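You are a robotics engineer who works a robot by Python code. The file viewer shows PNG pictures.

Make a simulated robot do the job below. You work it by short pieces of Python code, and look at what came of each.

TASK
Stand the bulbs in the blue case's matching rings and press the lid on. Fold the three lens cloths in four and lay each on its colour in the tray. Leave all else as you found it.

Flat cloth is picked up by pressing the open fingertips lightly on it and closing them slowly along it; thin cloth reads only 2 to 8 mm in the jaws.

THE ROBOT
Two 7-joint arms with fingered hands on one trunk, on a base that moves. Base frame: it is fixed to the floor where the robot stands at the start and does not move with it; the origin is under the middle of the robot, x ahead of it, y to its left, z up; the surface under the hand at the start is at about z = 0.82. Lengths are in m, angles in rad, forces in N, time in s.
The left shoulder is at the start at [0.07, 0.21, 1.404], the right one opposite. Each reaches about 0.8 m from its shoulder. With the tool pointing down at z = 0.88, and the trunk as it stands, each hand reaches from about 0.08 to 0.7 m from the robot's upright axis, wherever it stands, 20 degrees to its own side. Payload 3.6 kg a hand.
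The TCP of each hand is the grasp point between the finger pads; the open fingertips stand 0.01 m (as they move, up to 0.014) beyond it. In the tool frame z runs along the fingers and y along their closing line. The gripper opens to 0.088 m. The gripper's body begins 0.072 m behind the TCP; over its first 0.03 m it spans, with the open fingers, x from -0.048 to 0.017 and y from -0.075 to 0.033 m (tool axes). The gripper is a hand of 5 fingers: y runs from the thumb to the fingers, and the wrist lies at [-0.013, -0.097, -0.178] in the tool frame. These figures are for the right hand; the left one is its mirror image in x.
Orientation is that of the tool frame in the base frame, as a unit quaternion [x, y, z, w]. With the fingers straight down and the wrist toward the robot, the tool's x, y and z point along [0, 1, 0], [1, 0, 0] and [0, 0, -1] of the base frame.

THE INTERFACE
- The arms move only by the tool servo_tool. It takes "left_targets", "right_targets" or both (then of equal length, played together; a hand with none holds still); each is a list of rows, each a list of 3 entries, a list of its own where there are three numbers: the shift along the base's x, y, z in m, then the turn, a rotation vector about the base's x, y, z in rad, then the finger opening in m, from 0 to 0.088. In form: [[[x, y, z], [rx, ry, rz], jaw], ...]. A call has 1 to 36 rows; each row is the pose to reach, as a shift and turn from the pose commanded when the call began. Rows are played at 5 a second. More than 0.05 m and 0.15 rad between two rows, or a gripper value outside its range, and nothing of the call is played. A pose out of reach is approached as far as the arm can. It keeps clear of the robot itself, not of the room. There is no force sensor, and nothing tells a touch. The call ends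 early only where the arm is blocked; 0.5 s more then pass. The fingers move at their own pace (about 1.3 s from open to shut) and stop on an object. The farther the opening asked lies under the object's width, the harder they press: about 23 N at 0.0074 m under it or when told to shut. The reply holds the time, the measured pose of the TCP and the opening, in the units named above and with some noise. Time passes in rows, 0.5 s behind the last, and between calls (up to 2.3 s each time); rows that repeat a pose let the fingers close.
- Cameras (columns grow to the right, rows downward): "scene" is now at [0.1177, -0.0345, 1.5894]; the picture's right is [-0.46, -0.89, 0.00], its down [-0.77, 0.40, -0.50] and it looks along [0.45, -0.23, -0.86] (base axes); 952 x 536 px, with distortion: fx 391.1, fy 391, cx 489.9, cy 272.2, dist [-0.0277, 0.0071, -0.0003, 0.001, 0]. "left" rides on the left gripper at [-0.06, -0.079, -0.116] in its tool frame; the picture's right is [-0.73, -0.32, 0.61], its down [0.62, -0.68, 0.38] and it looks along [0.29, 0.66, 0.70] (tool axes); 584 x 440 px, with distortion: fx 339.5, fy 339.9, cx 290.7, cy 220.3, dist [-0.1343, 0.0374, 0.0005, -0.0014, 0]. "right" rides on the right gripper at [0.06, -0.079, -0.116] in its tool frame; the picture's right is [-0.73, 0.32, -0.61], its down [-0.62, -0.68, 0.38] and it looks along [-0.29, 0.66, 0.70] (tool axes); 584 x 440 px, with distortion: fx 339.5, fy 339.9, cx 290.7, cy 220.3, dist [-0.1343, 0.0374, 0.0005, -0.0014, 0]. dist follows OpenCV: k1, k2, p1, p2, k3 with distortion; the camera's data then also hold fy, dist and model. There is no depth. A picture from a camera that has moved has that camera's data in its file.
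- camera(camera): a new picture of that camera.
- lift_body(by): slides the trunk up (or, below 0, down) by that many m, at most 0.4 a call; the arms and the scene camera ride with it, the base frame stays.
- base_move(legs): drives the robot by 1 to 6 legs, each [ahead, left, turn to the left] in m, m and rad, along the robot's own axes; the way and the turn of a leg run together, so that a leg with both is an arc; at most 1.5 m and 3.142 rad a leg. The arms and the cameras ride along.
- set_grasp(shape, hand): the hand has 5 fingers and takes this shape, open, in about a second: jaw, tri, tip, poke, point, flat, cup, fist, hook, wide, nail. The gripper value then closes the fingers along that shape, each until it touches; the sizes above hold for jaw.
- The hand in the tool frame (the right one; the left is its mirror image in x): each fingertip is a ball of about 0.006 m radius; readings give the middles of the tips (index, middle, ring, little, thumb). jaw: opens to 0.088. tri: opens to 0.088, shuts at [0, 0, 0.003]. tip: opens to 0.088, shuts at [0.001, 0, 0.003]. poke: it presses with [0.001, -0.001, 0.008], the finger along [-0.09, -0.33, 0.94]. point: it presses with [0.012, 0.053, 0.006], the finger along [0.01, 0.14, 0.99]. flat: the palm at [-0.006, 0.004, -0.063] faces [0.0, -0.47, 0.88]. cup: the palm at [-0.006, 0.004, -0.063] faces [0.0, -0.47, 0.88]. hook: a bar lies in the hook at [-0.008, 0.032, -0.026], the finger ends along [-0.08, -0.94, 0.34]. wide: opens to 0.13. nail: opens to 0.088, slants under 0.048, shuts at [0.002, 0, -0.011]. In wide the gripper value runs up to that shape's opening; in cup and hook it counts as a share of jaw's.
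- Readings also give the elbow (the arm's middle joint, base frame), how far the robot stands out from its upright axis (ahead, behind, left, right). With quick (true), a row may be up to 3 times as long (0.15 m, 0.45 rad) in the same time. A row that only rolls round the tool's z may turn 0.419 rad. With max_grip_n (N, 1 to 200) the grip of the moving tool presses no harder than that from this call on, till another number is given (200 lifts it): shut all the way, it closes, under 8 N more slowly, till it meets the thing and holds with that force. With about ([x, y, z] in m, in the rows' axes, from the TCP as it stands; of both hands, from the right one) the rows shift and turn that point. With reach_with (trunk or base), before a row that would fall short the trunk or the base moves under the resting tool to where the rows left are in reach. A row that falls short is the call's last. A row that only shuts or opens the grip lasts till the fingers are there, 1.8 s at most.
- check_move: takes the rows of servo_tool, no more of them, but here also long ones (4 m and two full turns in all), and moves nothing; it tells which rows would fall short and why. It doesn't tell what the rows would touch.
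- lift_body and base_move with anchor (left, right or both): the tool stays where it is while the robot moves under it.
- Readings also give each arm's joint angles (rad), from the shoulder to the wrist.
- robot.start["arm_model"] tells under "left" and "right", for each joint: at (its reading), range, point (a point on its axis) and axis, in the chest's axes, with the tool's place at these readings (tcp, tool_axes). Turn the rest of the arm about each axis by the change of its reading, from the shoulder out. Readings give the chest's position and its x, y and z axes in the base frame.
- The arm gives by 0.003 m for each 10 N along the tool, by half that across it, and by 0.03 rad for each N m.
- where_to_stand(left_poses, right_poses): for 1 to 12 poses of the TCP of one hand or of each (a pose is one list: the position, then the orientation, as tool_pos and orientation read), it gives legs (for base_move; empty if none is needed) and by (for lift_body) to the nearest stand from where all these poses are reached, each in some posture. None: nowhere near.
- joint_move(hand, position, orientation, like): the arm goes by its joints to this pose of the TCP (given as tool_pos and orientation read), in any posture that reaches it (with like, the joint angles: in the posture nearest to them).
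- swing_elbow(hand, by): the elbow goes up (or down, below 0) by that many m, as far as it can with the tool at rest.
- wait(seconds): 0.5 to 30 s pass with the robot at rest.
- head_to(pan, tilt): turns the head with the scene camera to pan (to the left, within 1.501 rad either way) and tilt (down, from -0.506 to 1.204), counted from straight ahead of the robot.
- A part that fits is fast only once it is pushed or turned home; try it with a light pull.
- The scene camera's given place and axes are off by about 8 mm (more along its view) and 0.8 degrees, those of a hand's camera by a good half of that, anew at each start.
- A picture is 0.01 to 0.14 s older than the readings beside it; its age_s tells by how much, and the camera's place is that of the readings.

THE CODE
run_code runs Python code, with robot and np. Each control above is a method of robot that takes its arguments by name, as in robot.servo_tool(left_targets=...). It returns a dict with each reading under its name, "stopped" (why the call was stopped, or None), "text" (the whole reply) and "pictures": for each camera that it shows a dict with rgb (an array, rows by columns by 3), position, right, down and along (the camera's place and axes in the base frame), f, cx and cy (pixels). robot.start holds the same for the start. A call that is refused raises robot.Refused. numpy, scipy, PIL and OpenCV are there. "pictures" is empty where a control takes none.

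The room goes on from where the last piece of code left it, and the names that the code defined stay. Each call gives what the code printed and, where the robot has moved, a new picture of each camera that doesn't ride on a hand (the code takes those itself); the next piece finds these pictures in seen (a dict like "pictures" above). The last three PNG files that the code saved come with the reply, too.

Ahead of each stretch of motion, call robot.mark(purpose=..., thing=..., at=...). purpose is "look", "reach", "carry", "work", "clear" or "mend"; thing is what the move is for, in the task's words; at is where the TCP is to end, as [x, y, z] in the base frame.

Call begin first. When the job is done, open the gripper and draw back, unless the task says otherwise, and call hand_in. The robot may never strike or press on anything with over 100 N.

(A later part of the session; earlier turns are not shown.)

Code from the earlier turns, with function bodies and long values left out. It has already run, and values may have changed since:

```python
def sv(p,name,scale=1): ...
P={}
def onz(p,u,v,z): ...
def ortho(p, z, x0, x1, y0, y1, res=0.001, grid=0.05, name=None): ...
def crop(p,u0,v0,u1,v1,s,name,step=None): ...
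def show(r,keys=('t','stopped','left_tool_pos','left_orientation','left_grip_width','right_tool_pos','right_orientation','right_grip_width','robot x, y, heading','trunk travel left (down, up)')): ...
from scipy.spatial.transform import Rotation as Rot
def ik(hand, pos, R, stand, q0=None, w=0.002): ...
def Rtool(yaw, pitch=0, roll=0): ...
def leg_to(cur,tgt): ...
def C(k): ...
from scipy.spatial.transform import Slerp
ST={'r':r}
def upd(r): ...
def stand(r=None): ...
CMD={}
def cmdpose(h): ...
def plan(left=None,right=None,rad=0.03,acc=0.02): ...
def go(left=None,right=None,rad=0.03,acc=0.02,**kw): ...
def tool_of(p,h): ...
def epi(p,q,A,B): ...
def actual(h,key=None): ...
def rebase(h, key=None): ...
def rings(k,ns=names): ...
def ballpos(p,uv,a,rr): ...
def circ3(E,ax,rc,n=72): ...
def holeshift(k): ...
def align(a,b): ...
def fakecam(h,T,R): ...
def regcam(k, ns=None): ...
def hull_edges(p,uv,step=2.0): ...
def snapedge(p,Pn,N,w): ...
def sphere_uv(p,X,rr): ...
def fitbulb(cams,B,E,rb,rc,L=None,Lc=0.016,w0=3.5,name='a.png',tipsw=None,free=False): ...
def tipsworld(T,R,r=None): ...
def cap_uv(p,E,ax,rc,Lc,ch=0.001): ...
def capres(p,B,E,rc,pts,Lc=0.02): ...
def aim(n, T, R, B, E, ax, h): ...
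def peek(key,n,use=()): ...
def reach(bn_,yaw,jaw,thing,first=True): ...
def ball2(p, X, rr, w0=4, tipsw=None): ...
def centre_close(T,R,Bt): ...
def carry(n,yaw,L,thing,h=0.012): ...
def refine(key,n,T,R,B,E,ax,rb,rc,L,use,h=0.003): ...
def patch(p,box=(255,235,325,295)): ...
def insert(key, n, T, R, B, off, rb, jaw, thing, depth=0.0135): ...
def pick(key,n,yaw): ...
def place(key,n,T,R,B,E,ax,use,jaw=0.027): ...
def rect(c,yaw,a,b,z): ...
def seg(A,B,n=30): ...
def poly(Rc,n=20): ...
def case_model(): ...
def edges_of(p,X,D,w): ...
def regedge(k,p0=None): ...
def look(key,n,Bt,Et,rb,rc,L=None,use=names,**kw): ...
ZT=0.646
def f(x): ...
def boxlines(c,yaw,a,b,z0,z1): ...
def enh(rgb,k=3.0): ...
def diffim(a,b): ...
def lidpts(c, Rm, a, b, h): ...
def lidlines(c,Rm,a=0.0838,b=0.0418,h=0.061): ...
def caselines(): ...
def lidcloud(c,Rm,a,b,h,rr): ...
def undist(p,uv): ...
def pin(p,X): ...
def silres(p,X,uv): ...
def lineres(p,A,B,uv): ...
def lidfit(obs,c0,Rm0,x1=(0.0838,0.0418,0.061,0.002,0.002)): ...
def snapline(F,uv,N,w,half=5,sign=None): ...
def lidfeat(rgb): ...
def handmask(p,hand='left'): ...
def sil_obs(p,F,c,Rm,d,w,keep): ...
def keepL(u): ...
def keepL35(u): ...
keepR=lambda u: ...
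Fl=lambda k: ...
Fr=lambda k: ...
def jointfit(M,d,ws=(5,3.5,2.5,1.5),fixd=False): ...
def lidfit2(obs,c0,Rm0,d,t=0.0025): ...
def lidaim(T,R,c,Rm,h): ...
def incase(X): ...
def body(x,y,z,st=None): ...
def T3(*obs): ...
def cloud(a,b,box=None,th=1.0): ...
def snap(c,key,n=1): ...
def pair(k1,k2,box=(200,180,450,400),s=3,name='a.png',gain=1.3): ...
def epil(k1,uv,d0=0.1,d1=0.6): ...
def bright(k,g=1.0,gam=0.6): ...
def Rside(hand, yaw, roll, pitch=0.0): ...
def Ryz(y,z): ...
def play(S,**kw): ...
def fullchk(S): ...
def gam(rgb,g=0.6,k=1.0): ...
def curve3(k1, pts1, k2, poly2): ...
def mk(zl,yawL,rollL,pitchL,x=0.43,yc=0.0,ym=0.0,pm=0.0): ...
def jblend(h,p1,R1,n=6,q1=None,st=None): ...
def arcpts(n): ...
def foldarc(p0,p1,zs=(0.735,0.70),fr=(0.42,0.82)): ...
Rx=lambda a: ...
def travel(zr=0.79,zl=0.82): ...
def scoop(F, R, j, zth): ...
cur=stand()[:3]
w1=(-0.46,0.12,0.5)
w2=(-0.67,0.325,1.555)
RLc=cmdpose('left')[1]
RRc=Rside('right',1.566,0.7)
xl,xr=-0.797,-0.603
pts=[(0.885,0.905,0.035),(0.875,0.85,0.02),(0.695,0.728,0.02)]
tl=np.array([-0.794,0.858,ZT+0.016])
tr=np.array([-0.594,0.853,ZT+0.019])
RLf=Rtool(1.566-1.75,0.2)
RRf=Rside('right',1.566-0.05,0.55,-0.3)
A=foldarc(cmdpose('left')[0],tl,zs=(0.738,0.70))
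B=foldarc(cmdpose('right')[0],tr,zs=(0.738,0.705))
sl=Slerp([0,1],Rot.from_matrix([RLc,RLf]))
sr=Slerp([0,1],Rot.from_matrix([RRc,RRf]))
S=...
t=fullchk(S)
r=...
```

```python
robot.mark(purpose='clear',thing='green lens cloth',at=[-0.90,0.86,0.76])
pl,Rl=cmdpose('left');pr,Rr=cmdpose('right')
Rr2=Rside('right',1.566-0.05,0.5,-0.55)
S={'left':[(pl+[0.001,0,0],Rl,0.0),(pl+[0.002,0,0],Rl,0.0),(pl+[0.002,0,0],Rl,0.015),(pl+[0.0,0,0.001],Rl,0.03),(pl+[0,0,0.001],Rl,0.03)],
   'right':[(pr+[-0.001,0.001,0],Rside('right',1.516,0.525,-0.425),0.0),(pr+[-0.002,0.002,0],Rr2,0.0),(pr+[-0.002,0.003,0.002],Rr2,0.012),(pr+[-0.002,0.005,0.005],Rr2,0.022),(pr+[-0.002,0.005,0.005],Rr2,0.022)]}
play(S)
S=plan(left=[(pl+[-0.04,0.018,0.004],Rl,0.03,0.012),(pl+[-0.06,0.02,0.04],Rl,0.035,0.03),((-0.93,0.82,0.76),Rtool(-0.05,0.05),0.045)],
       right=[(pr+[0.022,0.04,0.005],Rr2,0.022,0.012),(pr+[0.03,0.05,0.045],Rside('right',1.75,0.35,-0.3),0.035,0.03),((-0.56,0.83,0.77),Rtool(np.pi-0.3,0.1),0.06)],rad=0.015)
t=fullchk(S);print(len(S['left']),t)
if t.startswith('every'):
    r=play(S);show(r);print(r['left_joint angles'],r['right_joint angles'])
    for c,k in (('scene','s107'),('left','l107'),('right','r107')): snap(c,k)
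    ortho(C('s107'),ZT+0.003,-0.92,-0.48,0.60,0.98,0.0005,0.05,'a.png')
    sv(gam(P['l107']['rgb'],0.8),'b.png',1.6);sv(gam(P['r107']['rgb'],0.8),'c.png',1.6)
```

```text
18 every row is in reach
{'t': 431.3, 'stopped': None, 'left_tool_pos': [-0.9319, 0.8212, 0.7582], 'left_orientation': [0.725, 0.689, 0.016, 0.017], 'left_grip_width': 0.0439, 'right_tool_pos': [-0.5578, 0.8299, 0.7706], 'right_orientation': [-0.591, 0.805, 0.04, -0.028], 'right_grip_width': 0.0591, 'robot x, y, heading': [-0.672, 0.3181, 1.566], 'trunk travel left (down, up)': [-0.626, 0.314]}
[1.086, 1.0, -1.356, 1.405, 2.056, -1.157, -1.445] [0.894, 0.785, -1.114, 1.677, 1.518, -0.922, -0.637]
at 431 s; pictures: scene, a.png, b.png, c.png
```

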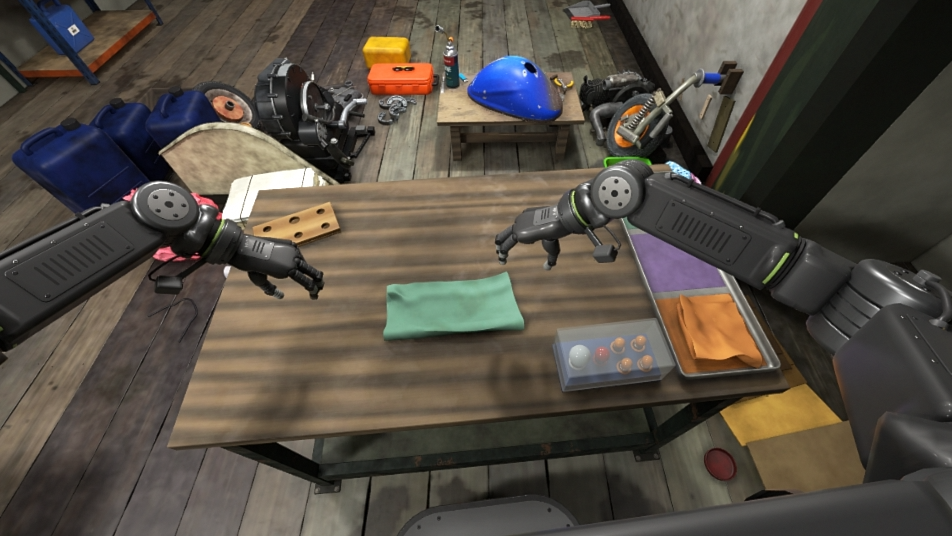

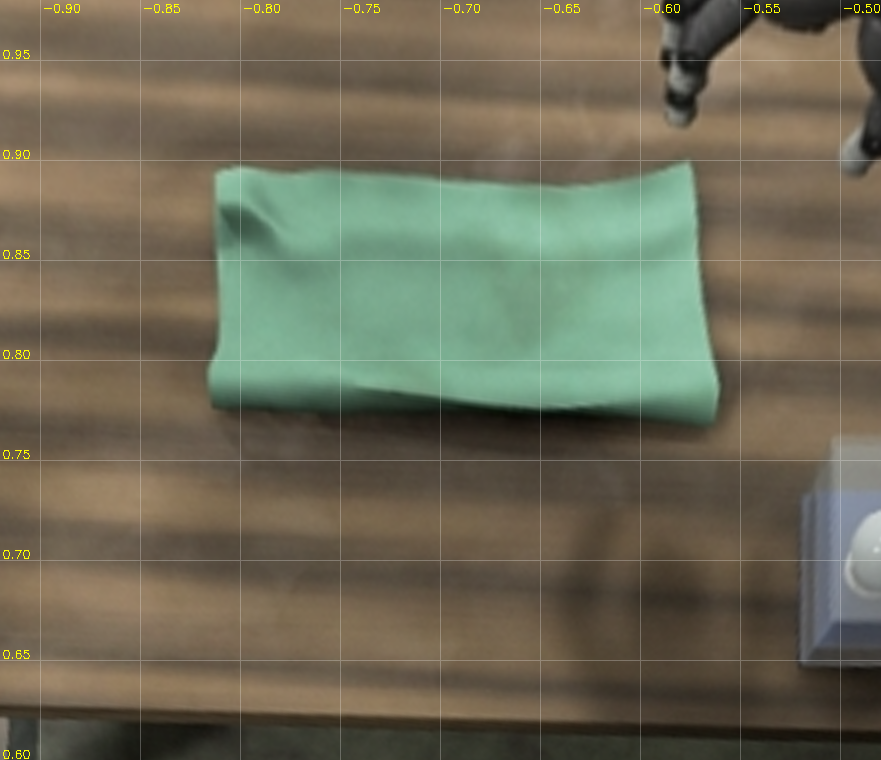

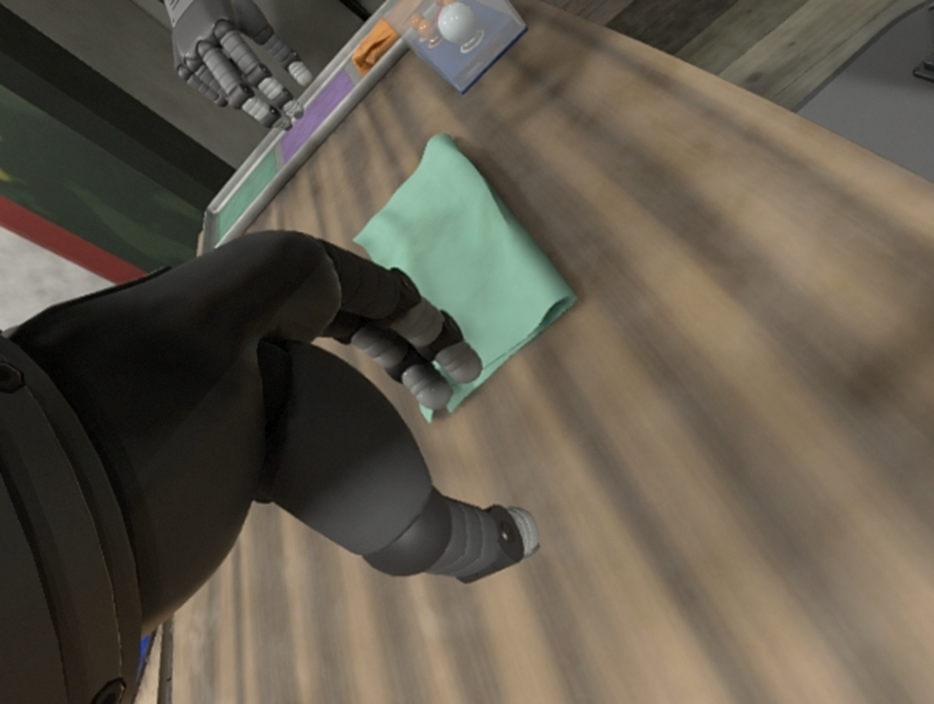

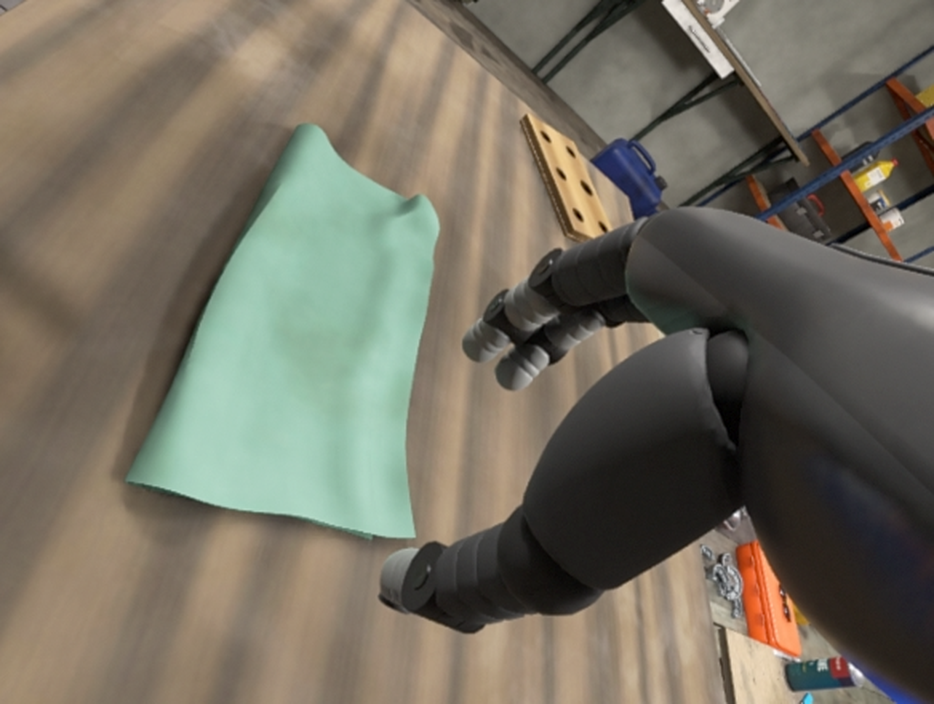

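```python
Rm=Rtool(np.pi-0.02,0.022);cm=np.array([-0.690,0.828,0.6512])
robot.mark(purpose='reach',thing='green lens cloth',at=cm.tolist())
S=plan(right=[(cm+[0.03,0,0.08],Rm,0.06),(cm+[0,0,0.035],Rm,0.06,0.025)]);t=fullchk(S);print(t)
play(S)
T,Ra=actual('right');e=T-cmdpose('right')[0];print(e,Rot.from_matrix(Ra@Rm.T).as_rotvec())
r=go(right=[(cm-e,Rm,0.06,0.01)]);T,Ra=actual('right');print(T,r['right_fingertips'])
robot.mark(purpose='work',thing='green lens cloth',at=cm.tolist())
p2=cmdpose('right')[0]
r=play({'right':[(p2,Rm,j) for j in (0.055,0.05,0.045,0.04,0.035,0.03,0.025,0.02,0.015,0.01,0.005,0.002,0.002)]},max_grip_n=14);show(r);print(r['right_fingertips'])
snap('right','r108');snap('left','l108');snap('scene','s108')
crop(P['s108'],360,250,540,360,6,'a.png');sv(P['r108'],'c.png',1.6);crop(gam(P['l108']['rgb'],0.8),190,50,390,290,4,'b.png')
```

```text
every row is in reach
[ 0.0011  0.0005 -0.0021] [-0.0012 -0.0036  0.0005]
[-0.6884  0.8285  0.6556] [[0.0075, 0.0361, 0.004], [-0.0069, 0.0362, 0.0032], [-0.0212, -0.0058, -0.0472], [-0.0312, -0.0069, -0.0514], [0.0, -0.037, 0.0014]]
{'t': 439.8, 'stopped': None, 'left_tool_pos': [-0.9322, 0.8212, 0.7581], 'left_orientation': [0.725, 0.689, 0.016, 0.017], 'left_grip_width': 0.0439, 'right_tool_pos': [-0.6899, 0.8283, 0.6547], 'right_orientation': [-0.7, 0.714, 0.01, -0.007], 'right_grip_width': 0.0098, 'robot x, y, heading': [-0.672, 0.3181, 1.566], 'trunk travel left (down, up)': [-0.626, 0.314]}
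[[0.0078, 0.0106, 0.003], [-0.0077, 0.0083, 0.0024], [-0.0219, -0.0041, -0.055], [-0.0309, -0.0047, -0.0588], [0.0007, -0.002, -0.0003]]
at 440 s; pictures: scene, a.png, c.png, b.png
```

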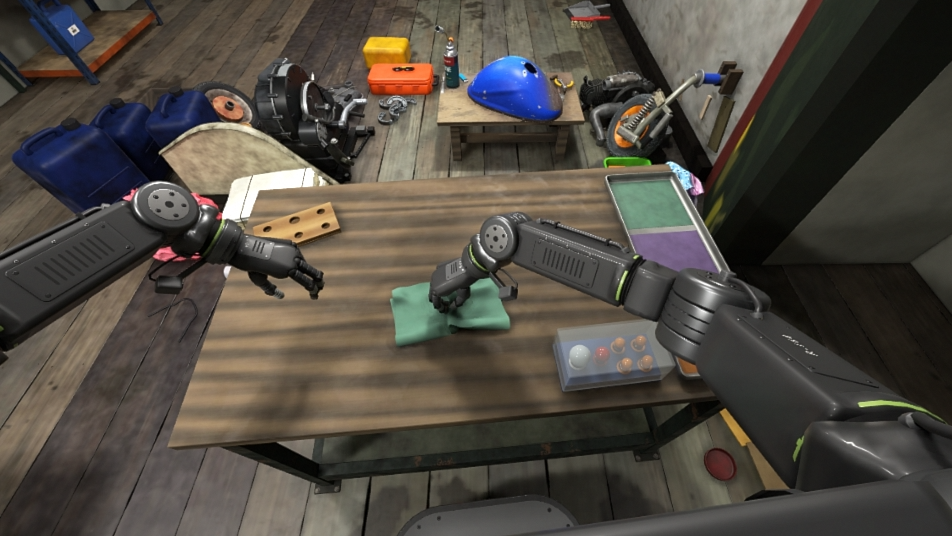

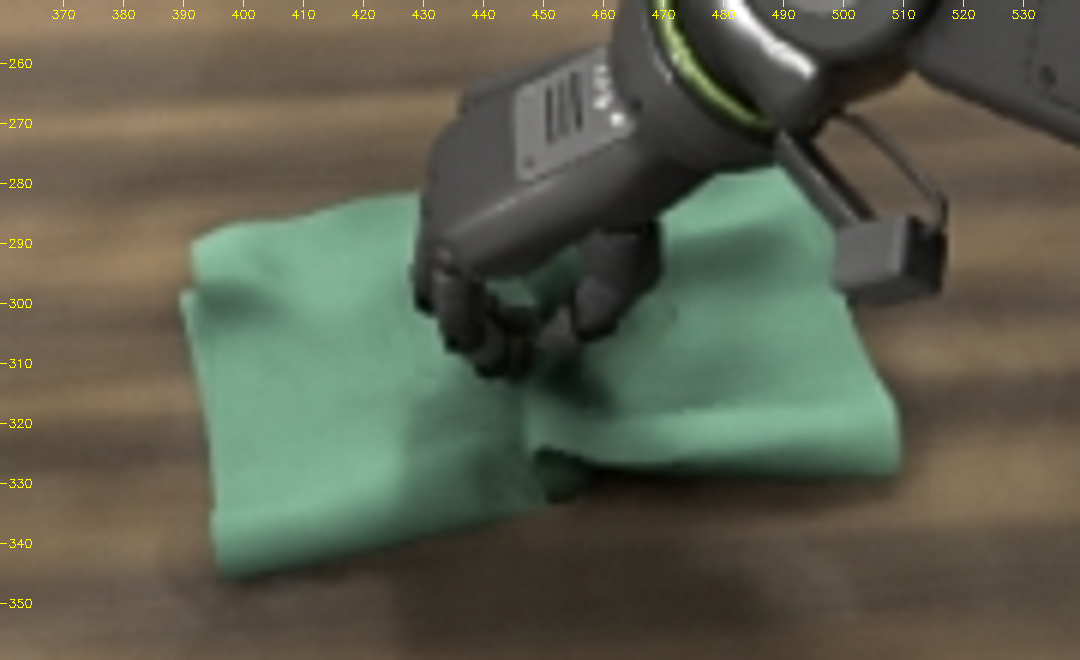

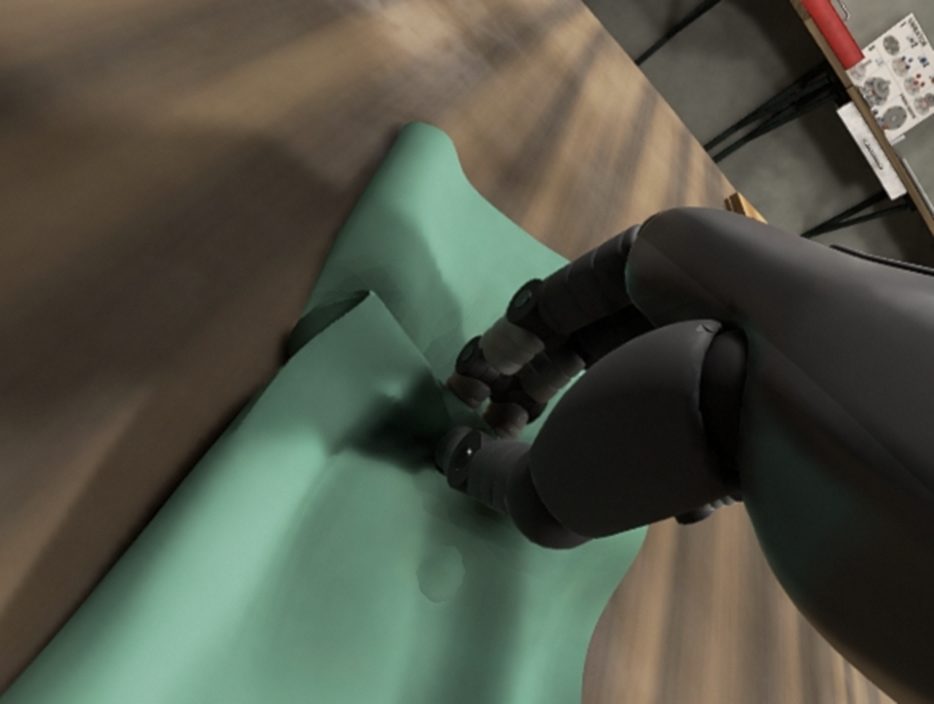

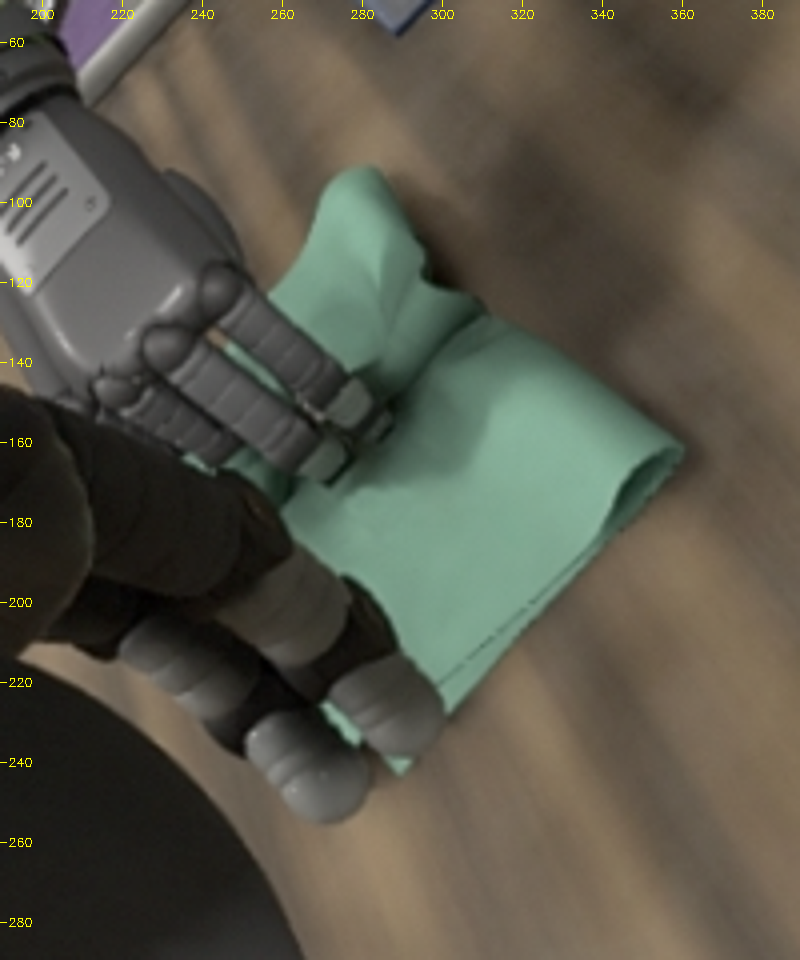

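```python
robot.mark(purpose='work',thing='green lens cloth',at=[-0.69,0.828,0.79])
r=go(right=[(p2+[0,0,0.065],Rm,0.002,0.015)],acc=0.008);show(r);print(r['right_fingertips'])
snap('right','r109');snap('left','l109');snap('scene','s109')
crop(gam(P['s109']['rgb'],0.7),380,230,530,360,7,'a.png');sv(gam(P['r109']['rgb'],0.8),'c.png',1.6);crop(gam(P['l109']['rgb'],0.8),170,30,370,270,4,'b.png')
```

```text
{'t': 441.7, 'stopped': None, 'left_tool_pos': [-0.9322, 0.8214, 0.758], 'left_orientation': [0.725, 0.689, 0.016, 0.017], 'left_grip_width': 0.0439, 'right_tool_pos': [-0.6898, 0.8274, 0.7166], 'right_orientation': [-0.7, 0.714, 0.009, -0.006], 'right_grip_width': 0.0095, 'robot x, y, heading': [-0.672, 0.3181, 1.566], 'trunk travel left (down, up)': [-0.626, 0.314]}
[[0.0071, 0.0108, 0.003], [-0.0075, 0.0074, 0.0021], [-0.0219, -0.0041, -0.055], [-0.0309, -0.0047, -0.0588], [0.0014, -0.0032, 0.0002]]
at 442 s; pictures: scene, a.png, c.png, b.png
```

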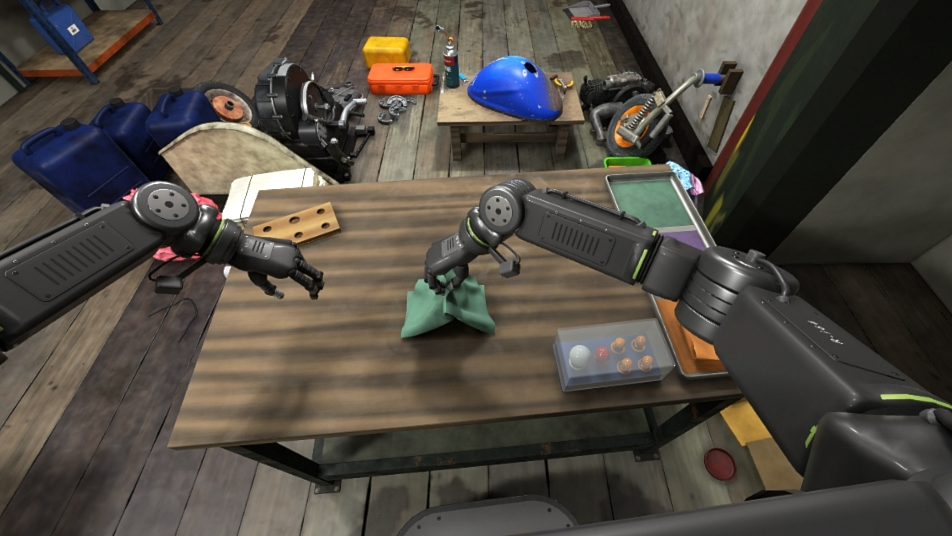

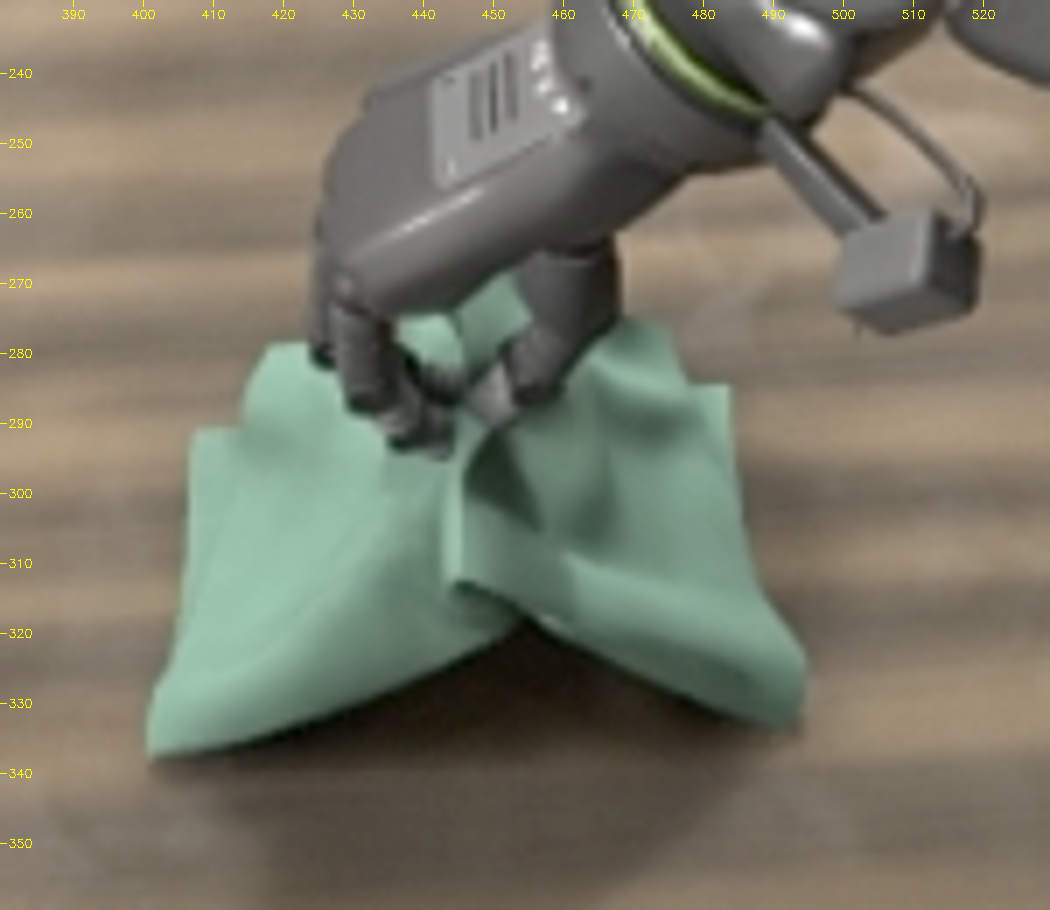

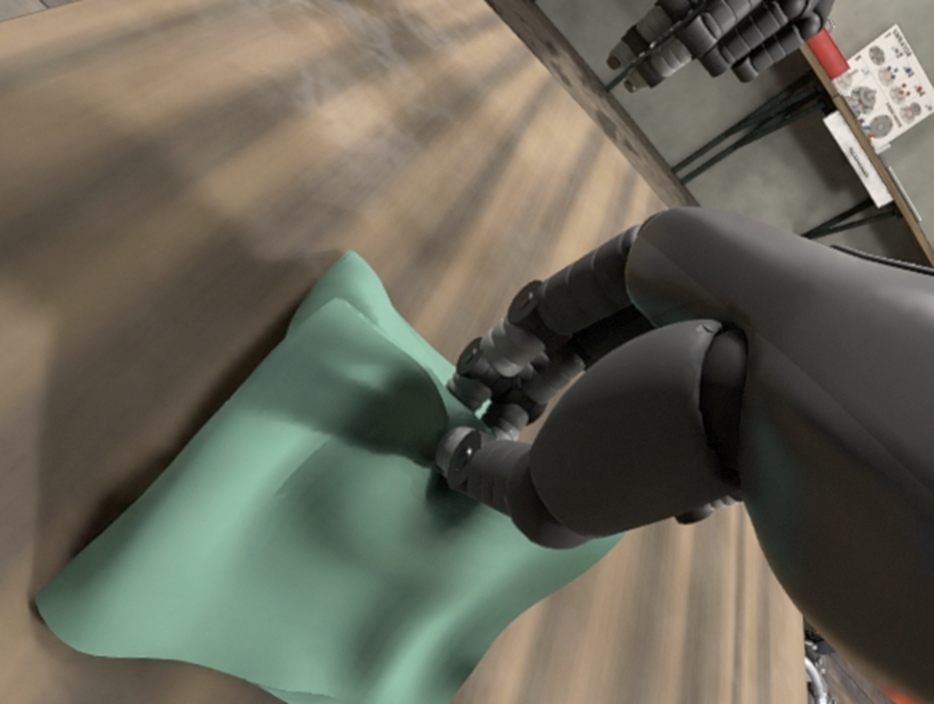

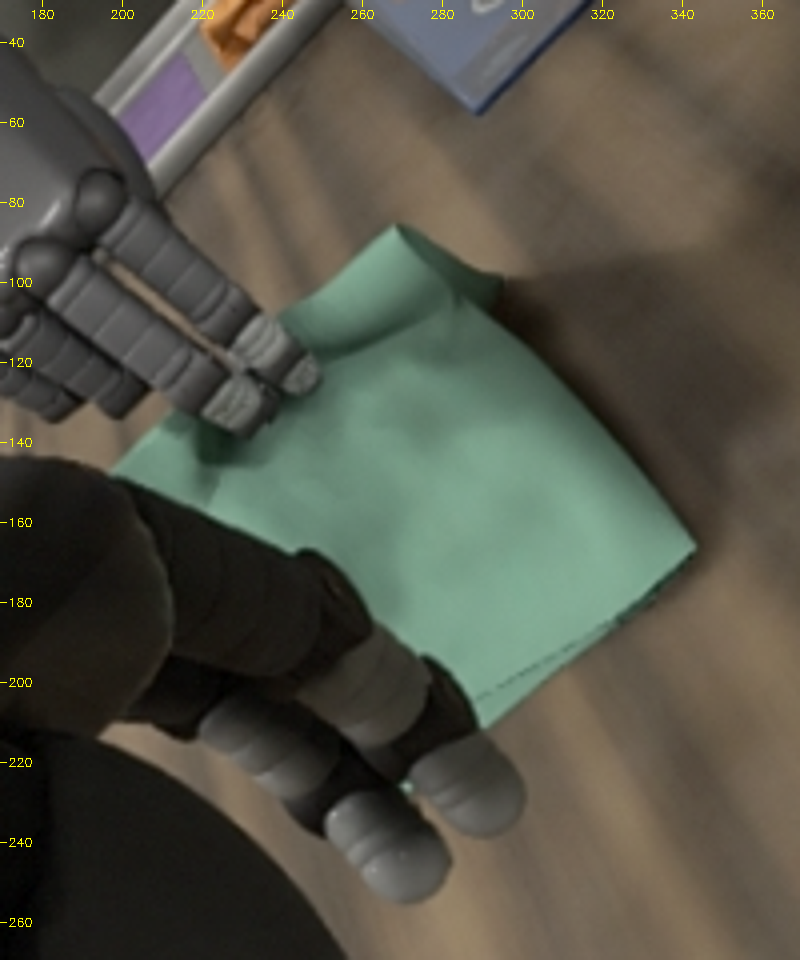

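```python
r=go(right=[(p2+[0,0,0.15],Rm,0.002,0.018)],acc=0.008);show(r);print(r['right_fingertips'])
snap('right','r110');snap('left','l110');snap('scene','s110')
crop(gam(P['s110']['rgb'],0.7),380,210,530,350,7,'a.png');sv(gam(P['r110']['rgb'],0.8),'c.png',1.6);crop(gam(P['l110']['rgb'],0.7),110,0,350,240,4,'b.png')
```

```text
{'t': 443.6, 'stopped': None, 'left_tool_pos': [-0.9322, 0.8214, 0.758], 'left_orientation': [0.725, 0.689, 0.016, 0.017], 'left_grip_width': 0.0439, 'right_tool_pos': [-0.6888, 0.8289, 0.8027], 'right_orientation': [-0.7, 0.714, 0.009, -0.006], 'right_grip_width': 0.0095, 'robot x, y, heading': [-0.672, 0.3181, 1.566], 'trunk travel left (down, up)': [-0.626, 0.314]}
[[0.0071, 0.0108, 0.003], [-0.0075, 0.0074, 0.0021], [-0.0219, -0.0041, -0.055], [-0.0309, -0.0047, -0.0588], [0.0014, -0.0032, 0.0002]]
at 444 s; pictures: scene, a.png, c.png, b.png
```

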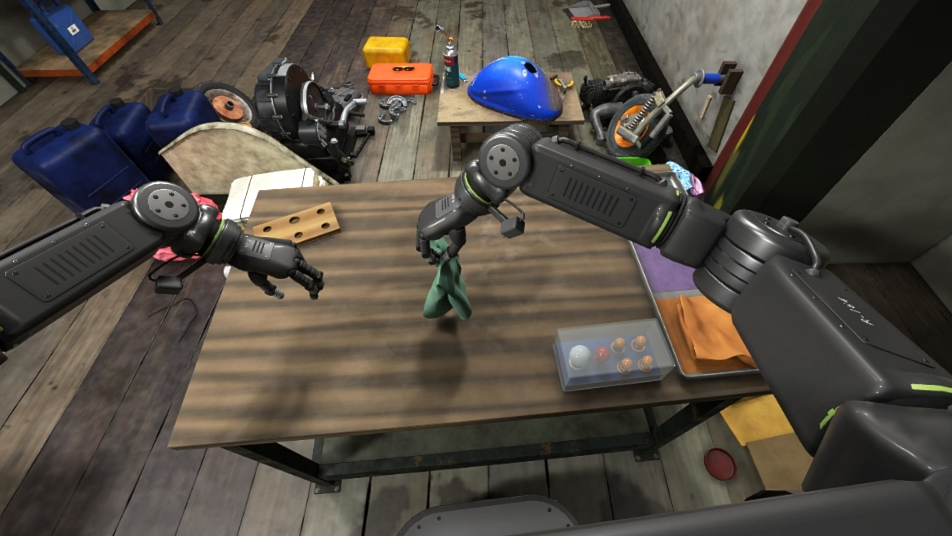

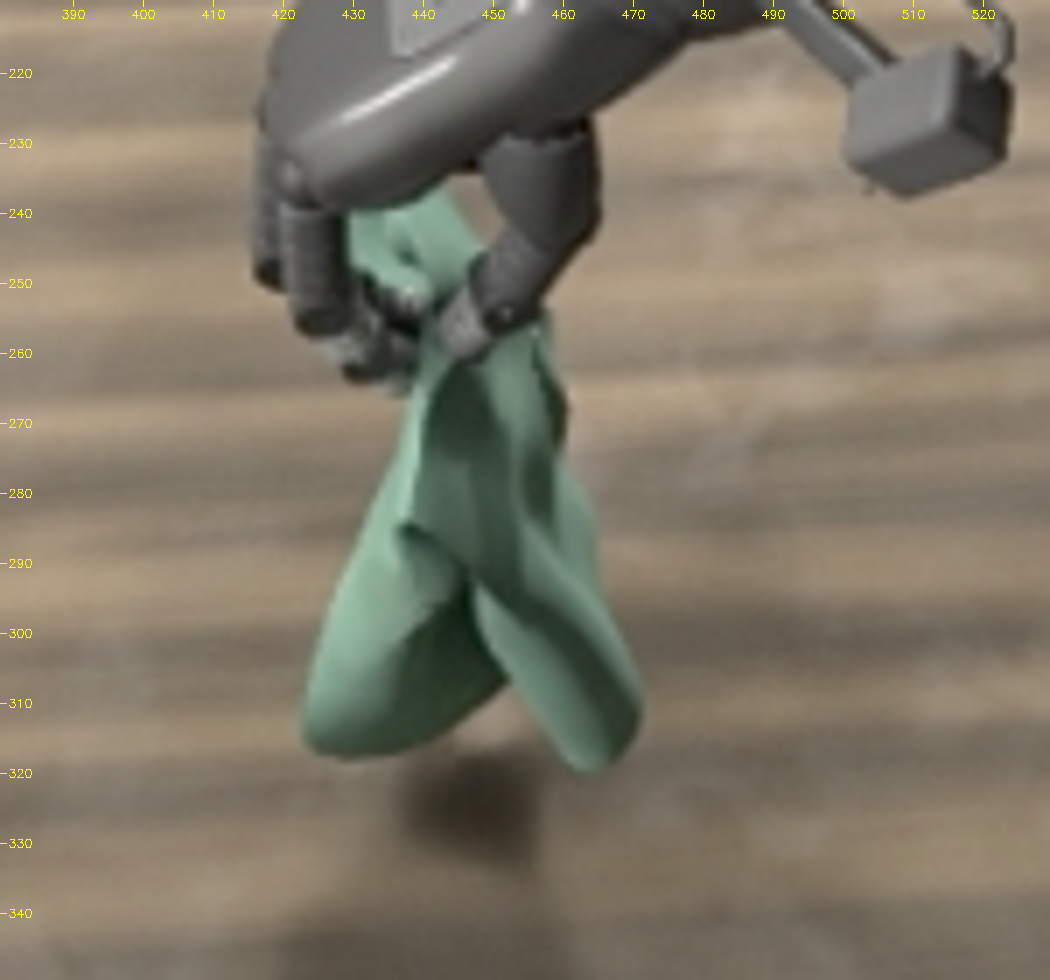

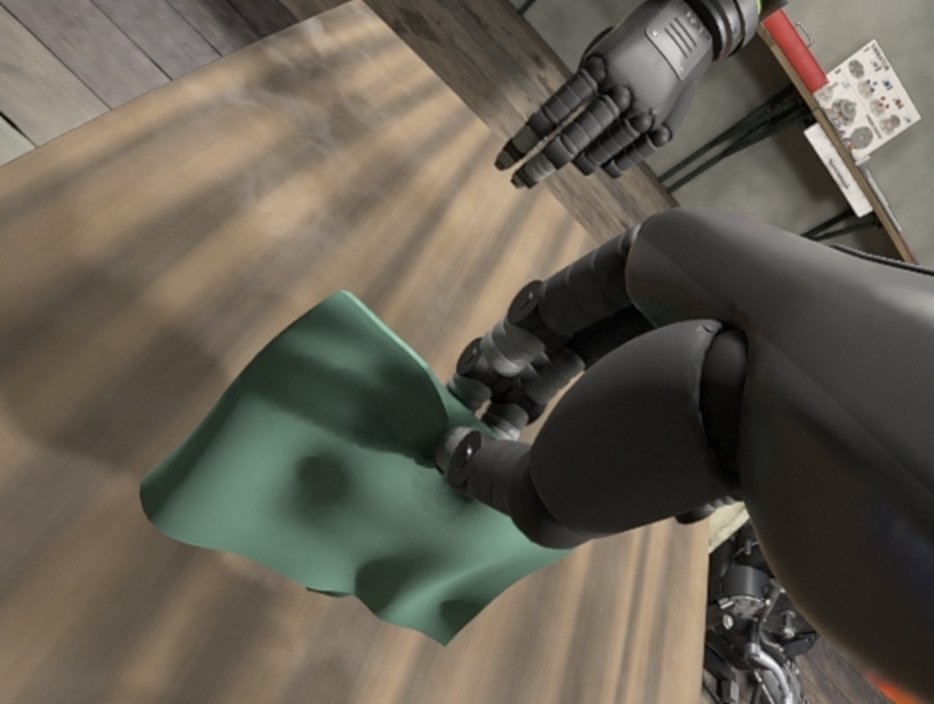

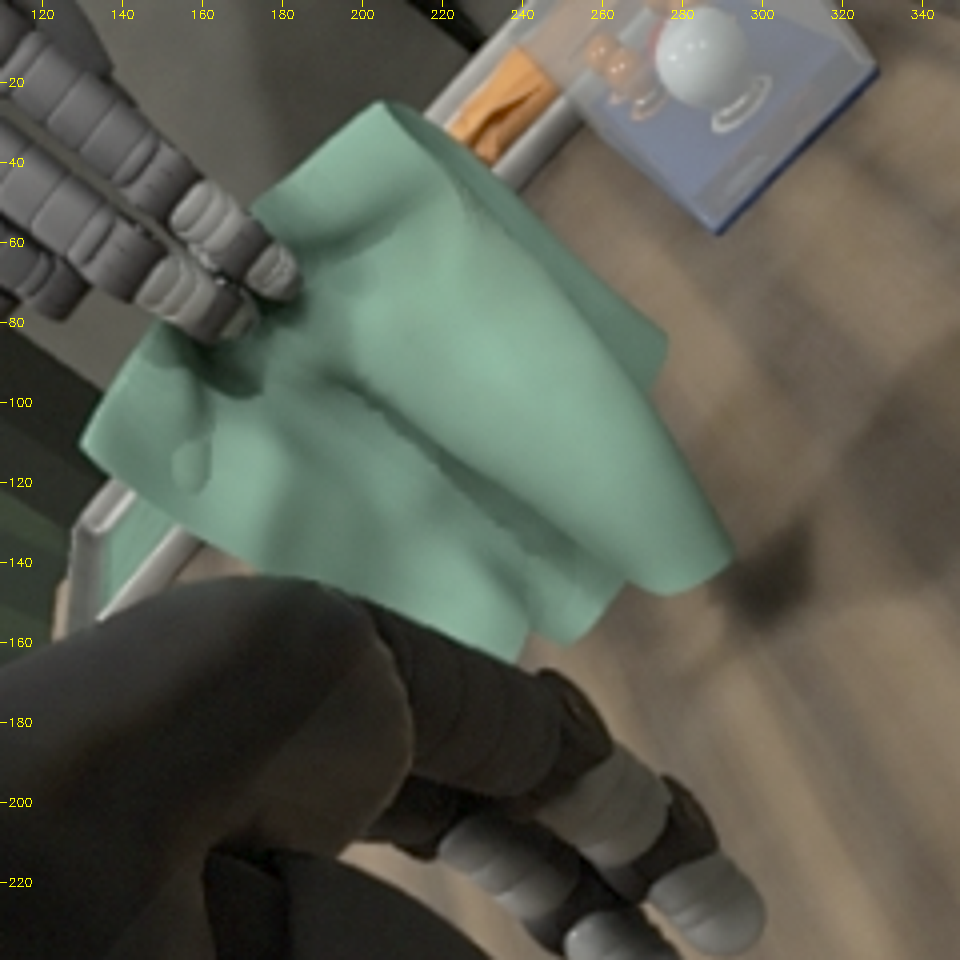

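```python
T,Ra=tool_of(P['r110'],'right');print(T)
for n,o in (('fold near',[('s110',437,285),('r110',215,182),('l110',205,25)]),('R near bottom',[('s110',465,319),('r110',89,308)]),('L near bottom',[('s110',424,314),('l110',293,139)])):
    X,e_=T3(*o);print(n,X,(X-T).round(3),e_)
print(onz(C('s107'),610,182,ZT+0.003),onz(C('s107'),668,178,ZT+0.003),onz(C('s107'),632,229,ZT+0.003),onz(C('s107'),693,225,ZT+0.003))
print(ST['r']['stands out'])
for st in [(-0.45,0.345,1.566,1.092),(-0.45,0.345,1.566,1.0),(-0.47,0.345,1.35,1.03),(-0.45,0.345,1.566,0.95)]:
    for pos,pt in (((-0.222,1.15,0.775),0.75),((-0.223,1.08,0.735),0.75),((-0.225,1.0,0.672),0.55)):
        q,e_,el=ik('right',pos,Rtool(1.55,pt),st,[1.0,0.4,-0.8,1.0,0.5,-0.2,0.5]);print(st,pos,q.round(2),round(e_,4),el.round(2))
```

```text
[-0.689   0.8293  0.8036]
fold near [-0.702   0.7786  0.8054] [-0.013 -0.051  0.002] 1.6
R near bottom [-0.6651  0.7735  0.6984] [ 0.024 -0.056 -0.105] 3.1
L near bottom [-0.7377  0.7989  0.6839] [-0.049 -0.03  -0.12 ] 1.9
[-0.291  1.128  0.649] [-0.1466  1.1252  0.649 ] [-0.2886  0.9767  0.649 ] [-0.151   0.9717  0.649 ]
[0.568, 0.267, 0.52, 0.381]
(-0.45, 0.345, 1.566, 1.092) (-0.222, 1.15, 0.775) [ 1.01  0.14 -0.69  0.33  1.26  0.16 -0.56] 0.0001 [-0.21  0.69  0.95]
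(-0.45, 0.345, 1.566, 1.092) (-0.223, 1.08, 0.735) [ 0.61  0.3  -0.53  0.96 -0.87 -0.25  1.44] 0.0 [-0.16  0.61  0.86]
(-0.45, 0.345, 1.566, 1.092) (-0.225, 1.0, 0.672) [ 0.44  0.45 -0.65  1.25 -0.43 -0.45  1.15] 0.0 [-0.12  0.56  0.85]
(-0.45, 0.345, 1.566, 1.0) (-0.222, 1.15, 0.775) [ 1.01  0.37 -0.86  0.87 -0.21 -0.36  1.11] 0.0 [-0.15  0.67  0.86]
(-0.45, 0.345, 1.566, 1.0) (-0.223, 1.08, 0.735) [ 0.69  0.47 -0.68  1.28 -0.3  -0.5   1.07] 0.0 [-0.12  0.61  0.8 ]
(-0.45, 0.345, 1.566, 1.0) (-0.225, 1.0, 0.672) [ 0.46  0.54 -0.6   1.55 -0.11 -0.68  0.88] 0.0 [-0.1   0.56  0.77]
(-0.47, 0.345, 1.35, 1.03) (-0.222, 1.15, 0.775) [ 1.16 -0.13 -0.25  0.2  -0.08  0.04  0.25] 0.0197 [-0.23  0.66  0.94]
(-0.47, 0.345, 1.35, 1.03) (-0.223, 1.08, 0.735) [ 0.9   0.19 -0.94  0.84 -0.59 -0.28  1.42] 0.0 [-0.16  0.61  0.86]
(-0.47, 0.345, 1.35, 1.03) (-0.225, 1.0, 0.672) [ 0.73  0.37 -0.97  1.21 -0.17 -0.51  1.05] 0.0 [-0.12  0.55  0.82]
(-0.45, 0.345, 1.566, 0.95) (-0.222, 1.15, 0.775) [ 1.07  0.43 -0.88  0.98 -0.01 -0.47  0.97] 0.0 [-0.13  0.68  0.83]
(-0.45, 0.345, 1.566, 0.95) (-0.223, 1.08, 0.735) [ 0.75  0.52 -0.68  1.39 -0.14 -0.6   0.94] 0.0 [-0.1   0.62  0.77]
(-0.45, 0.345, 1.566, 0.95) (-0.225, 1.0, 0.672) [ 0.54  0.62 -0.64  1.66 -0.   -0.81  0.87] 0.0 [-0.08  0.57  0.74]
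at 444 s; pictures: none, as the robot has not moved
```

```python
robot.mark(purpose='carry',thing='green lens cloth',at=[-0.221,0.998,0.672])
r=upd(robot.base_move(legs=[leg_to(stand()[:3],(-0.45,0.345,1.56))]));CMD.clear();show(r);print(r['chest position'],r['stands out'])
xg=-0.221;Rl=Rtool(1.55,0.8)
S=plan(right=[((-0.33,1.02,0.825),Rtool(2.1,0.35),0.002,0.04),((xg,1.115,0.81),Rl,0.002,0.03),((xg,1.115,0.775),Rl,0.002,0.018),((xg,1.055,0.725),Rl,0.002,0.015)],rad=0.025,acc=0.01)
t=fullchk(S);print(len(S['right']),t)
if t.startswith('every') and not r['stopped']:
    r=play(S);show(r);print(r['right_joint angles'])
    snap('right','r111');snap('scene','s111');snap('left','l111')
    sv(gam(P['r111']['rgb'],0.8),'c.png',1.6);sv(gam(P['l111']['rgb'],0.8),'b.png',1.6)
```

```text
{'t': 446.0, 'stopped': None, 'left_tool_pos': [-0.7057, 0.8478, 0.7583], 'left_orientation': [0.727, 0.687, 0.015, 0.018], 'left_grip_width': 0.0439, 'right_tool_pos': [-0.463, 0.8537, 0.804], 'right_orientation': [-0.698, 0.716, 0.01, -0.007], 'right_grip_width': 0.0095, 'robot x, y, heading': [-0.4479, 0.3502, 1.552], 'trunk travel left (down, up)': [-0.626, 0.314]}
[-0.4502, 0.3523, 1.09] [0.568, 0.267, 0.519, 0.382]
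27 every row is in reach
{'t': 452.2, 'stopped': None, 'left_tool_pos': [-0.7054, 0.8492, 0.7572], 'left_orientation': [0.727, 0.687, 0.015, 0.018], 'left_grip_width': 0.0439, 'right_tool_pos': [-0.2203, 1.0562, 0.7239], 'right_orientation': [0.01, 0.922, 0.388, 0.006], 'right_grip_width': 0.0091, 'robot x, y, heading': [-0.4478, 0.3502, 1.552], 'trunk travel left (down, up)': [-0.626, 0.314]}
[0.433, 0.098, -0.099, 1.093, -0.471, -0.087, 0.604]
at 452 s; pictures: scene, c.png, b.png
```

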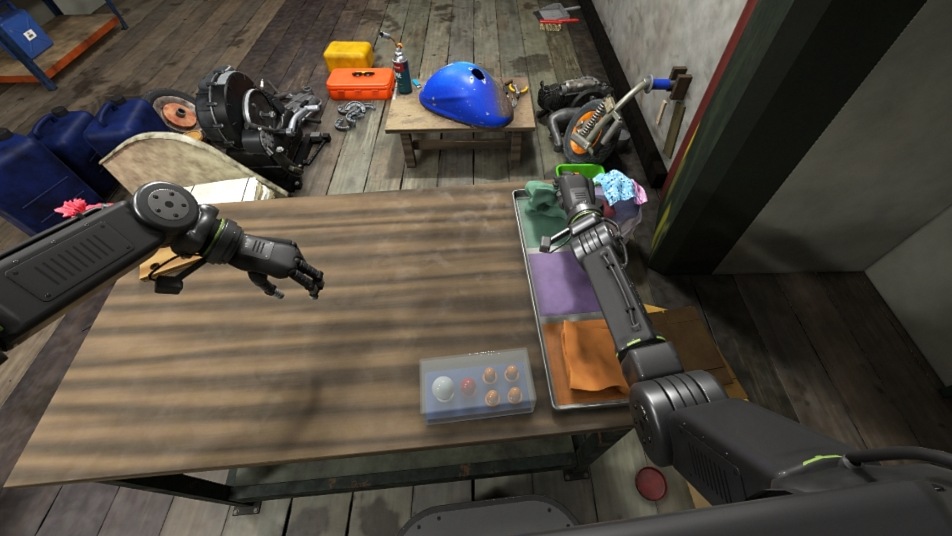

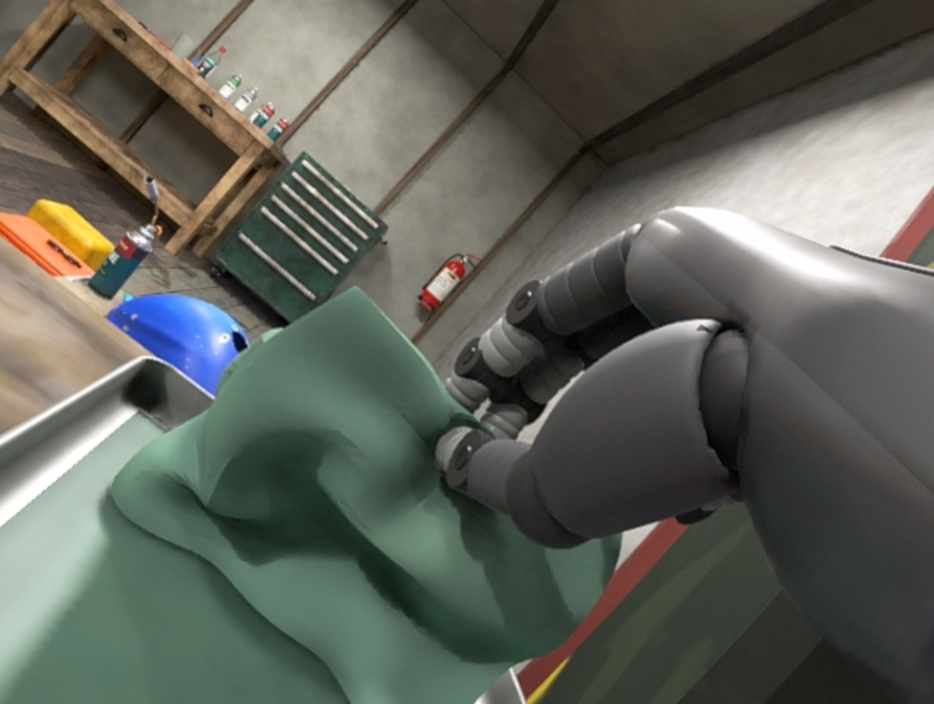

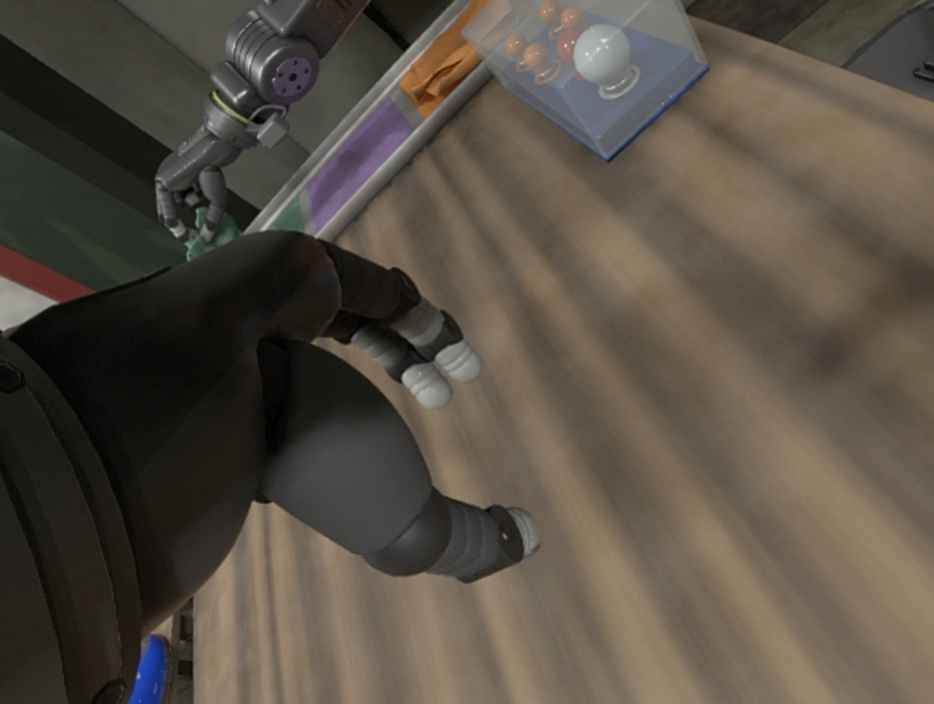

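```python
crop(gam(P['s111']['rgb'],0.7),500,165,600,255,10,'a.png');crop(gam(P['r111']['rgb'],0.7),40,160,400,440,3,'b.png');crop(gam(P['l111']['rgb'],0.7),90,100,200,180,9,'c.png')
p=C('r111')
for uv in ((70,305),(130,350),(200,410),(220,438)): print(uv,onz(p,*uv,0.652).round(3),onz(p,*uv,0.66).round(3))
print(tool_of(P['r111'],'right')[0],p['position'])
```

```text
(70, 305) [-0.285  1.067  0.652] [-0.285  1.054  0.66 ]
(130, 350) [-0.254  1.063  0.652] [-0.256  1.05   0.66 ]
(200, 410) [-0.215  1.05   0.652] [-0.221  1.039  0.66 ]
(220, 438) [-0.204  1.04   0.652] [-0.211  1.03   0.66 ]
[-0.2214  1.0547  0.723 ] [-0.2838  0.9246  0.7434]
at 452 s; pictures: a.png, b.png, c.png
```

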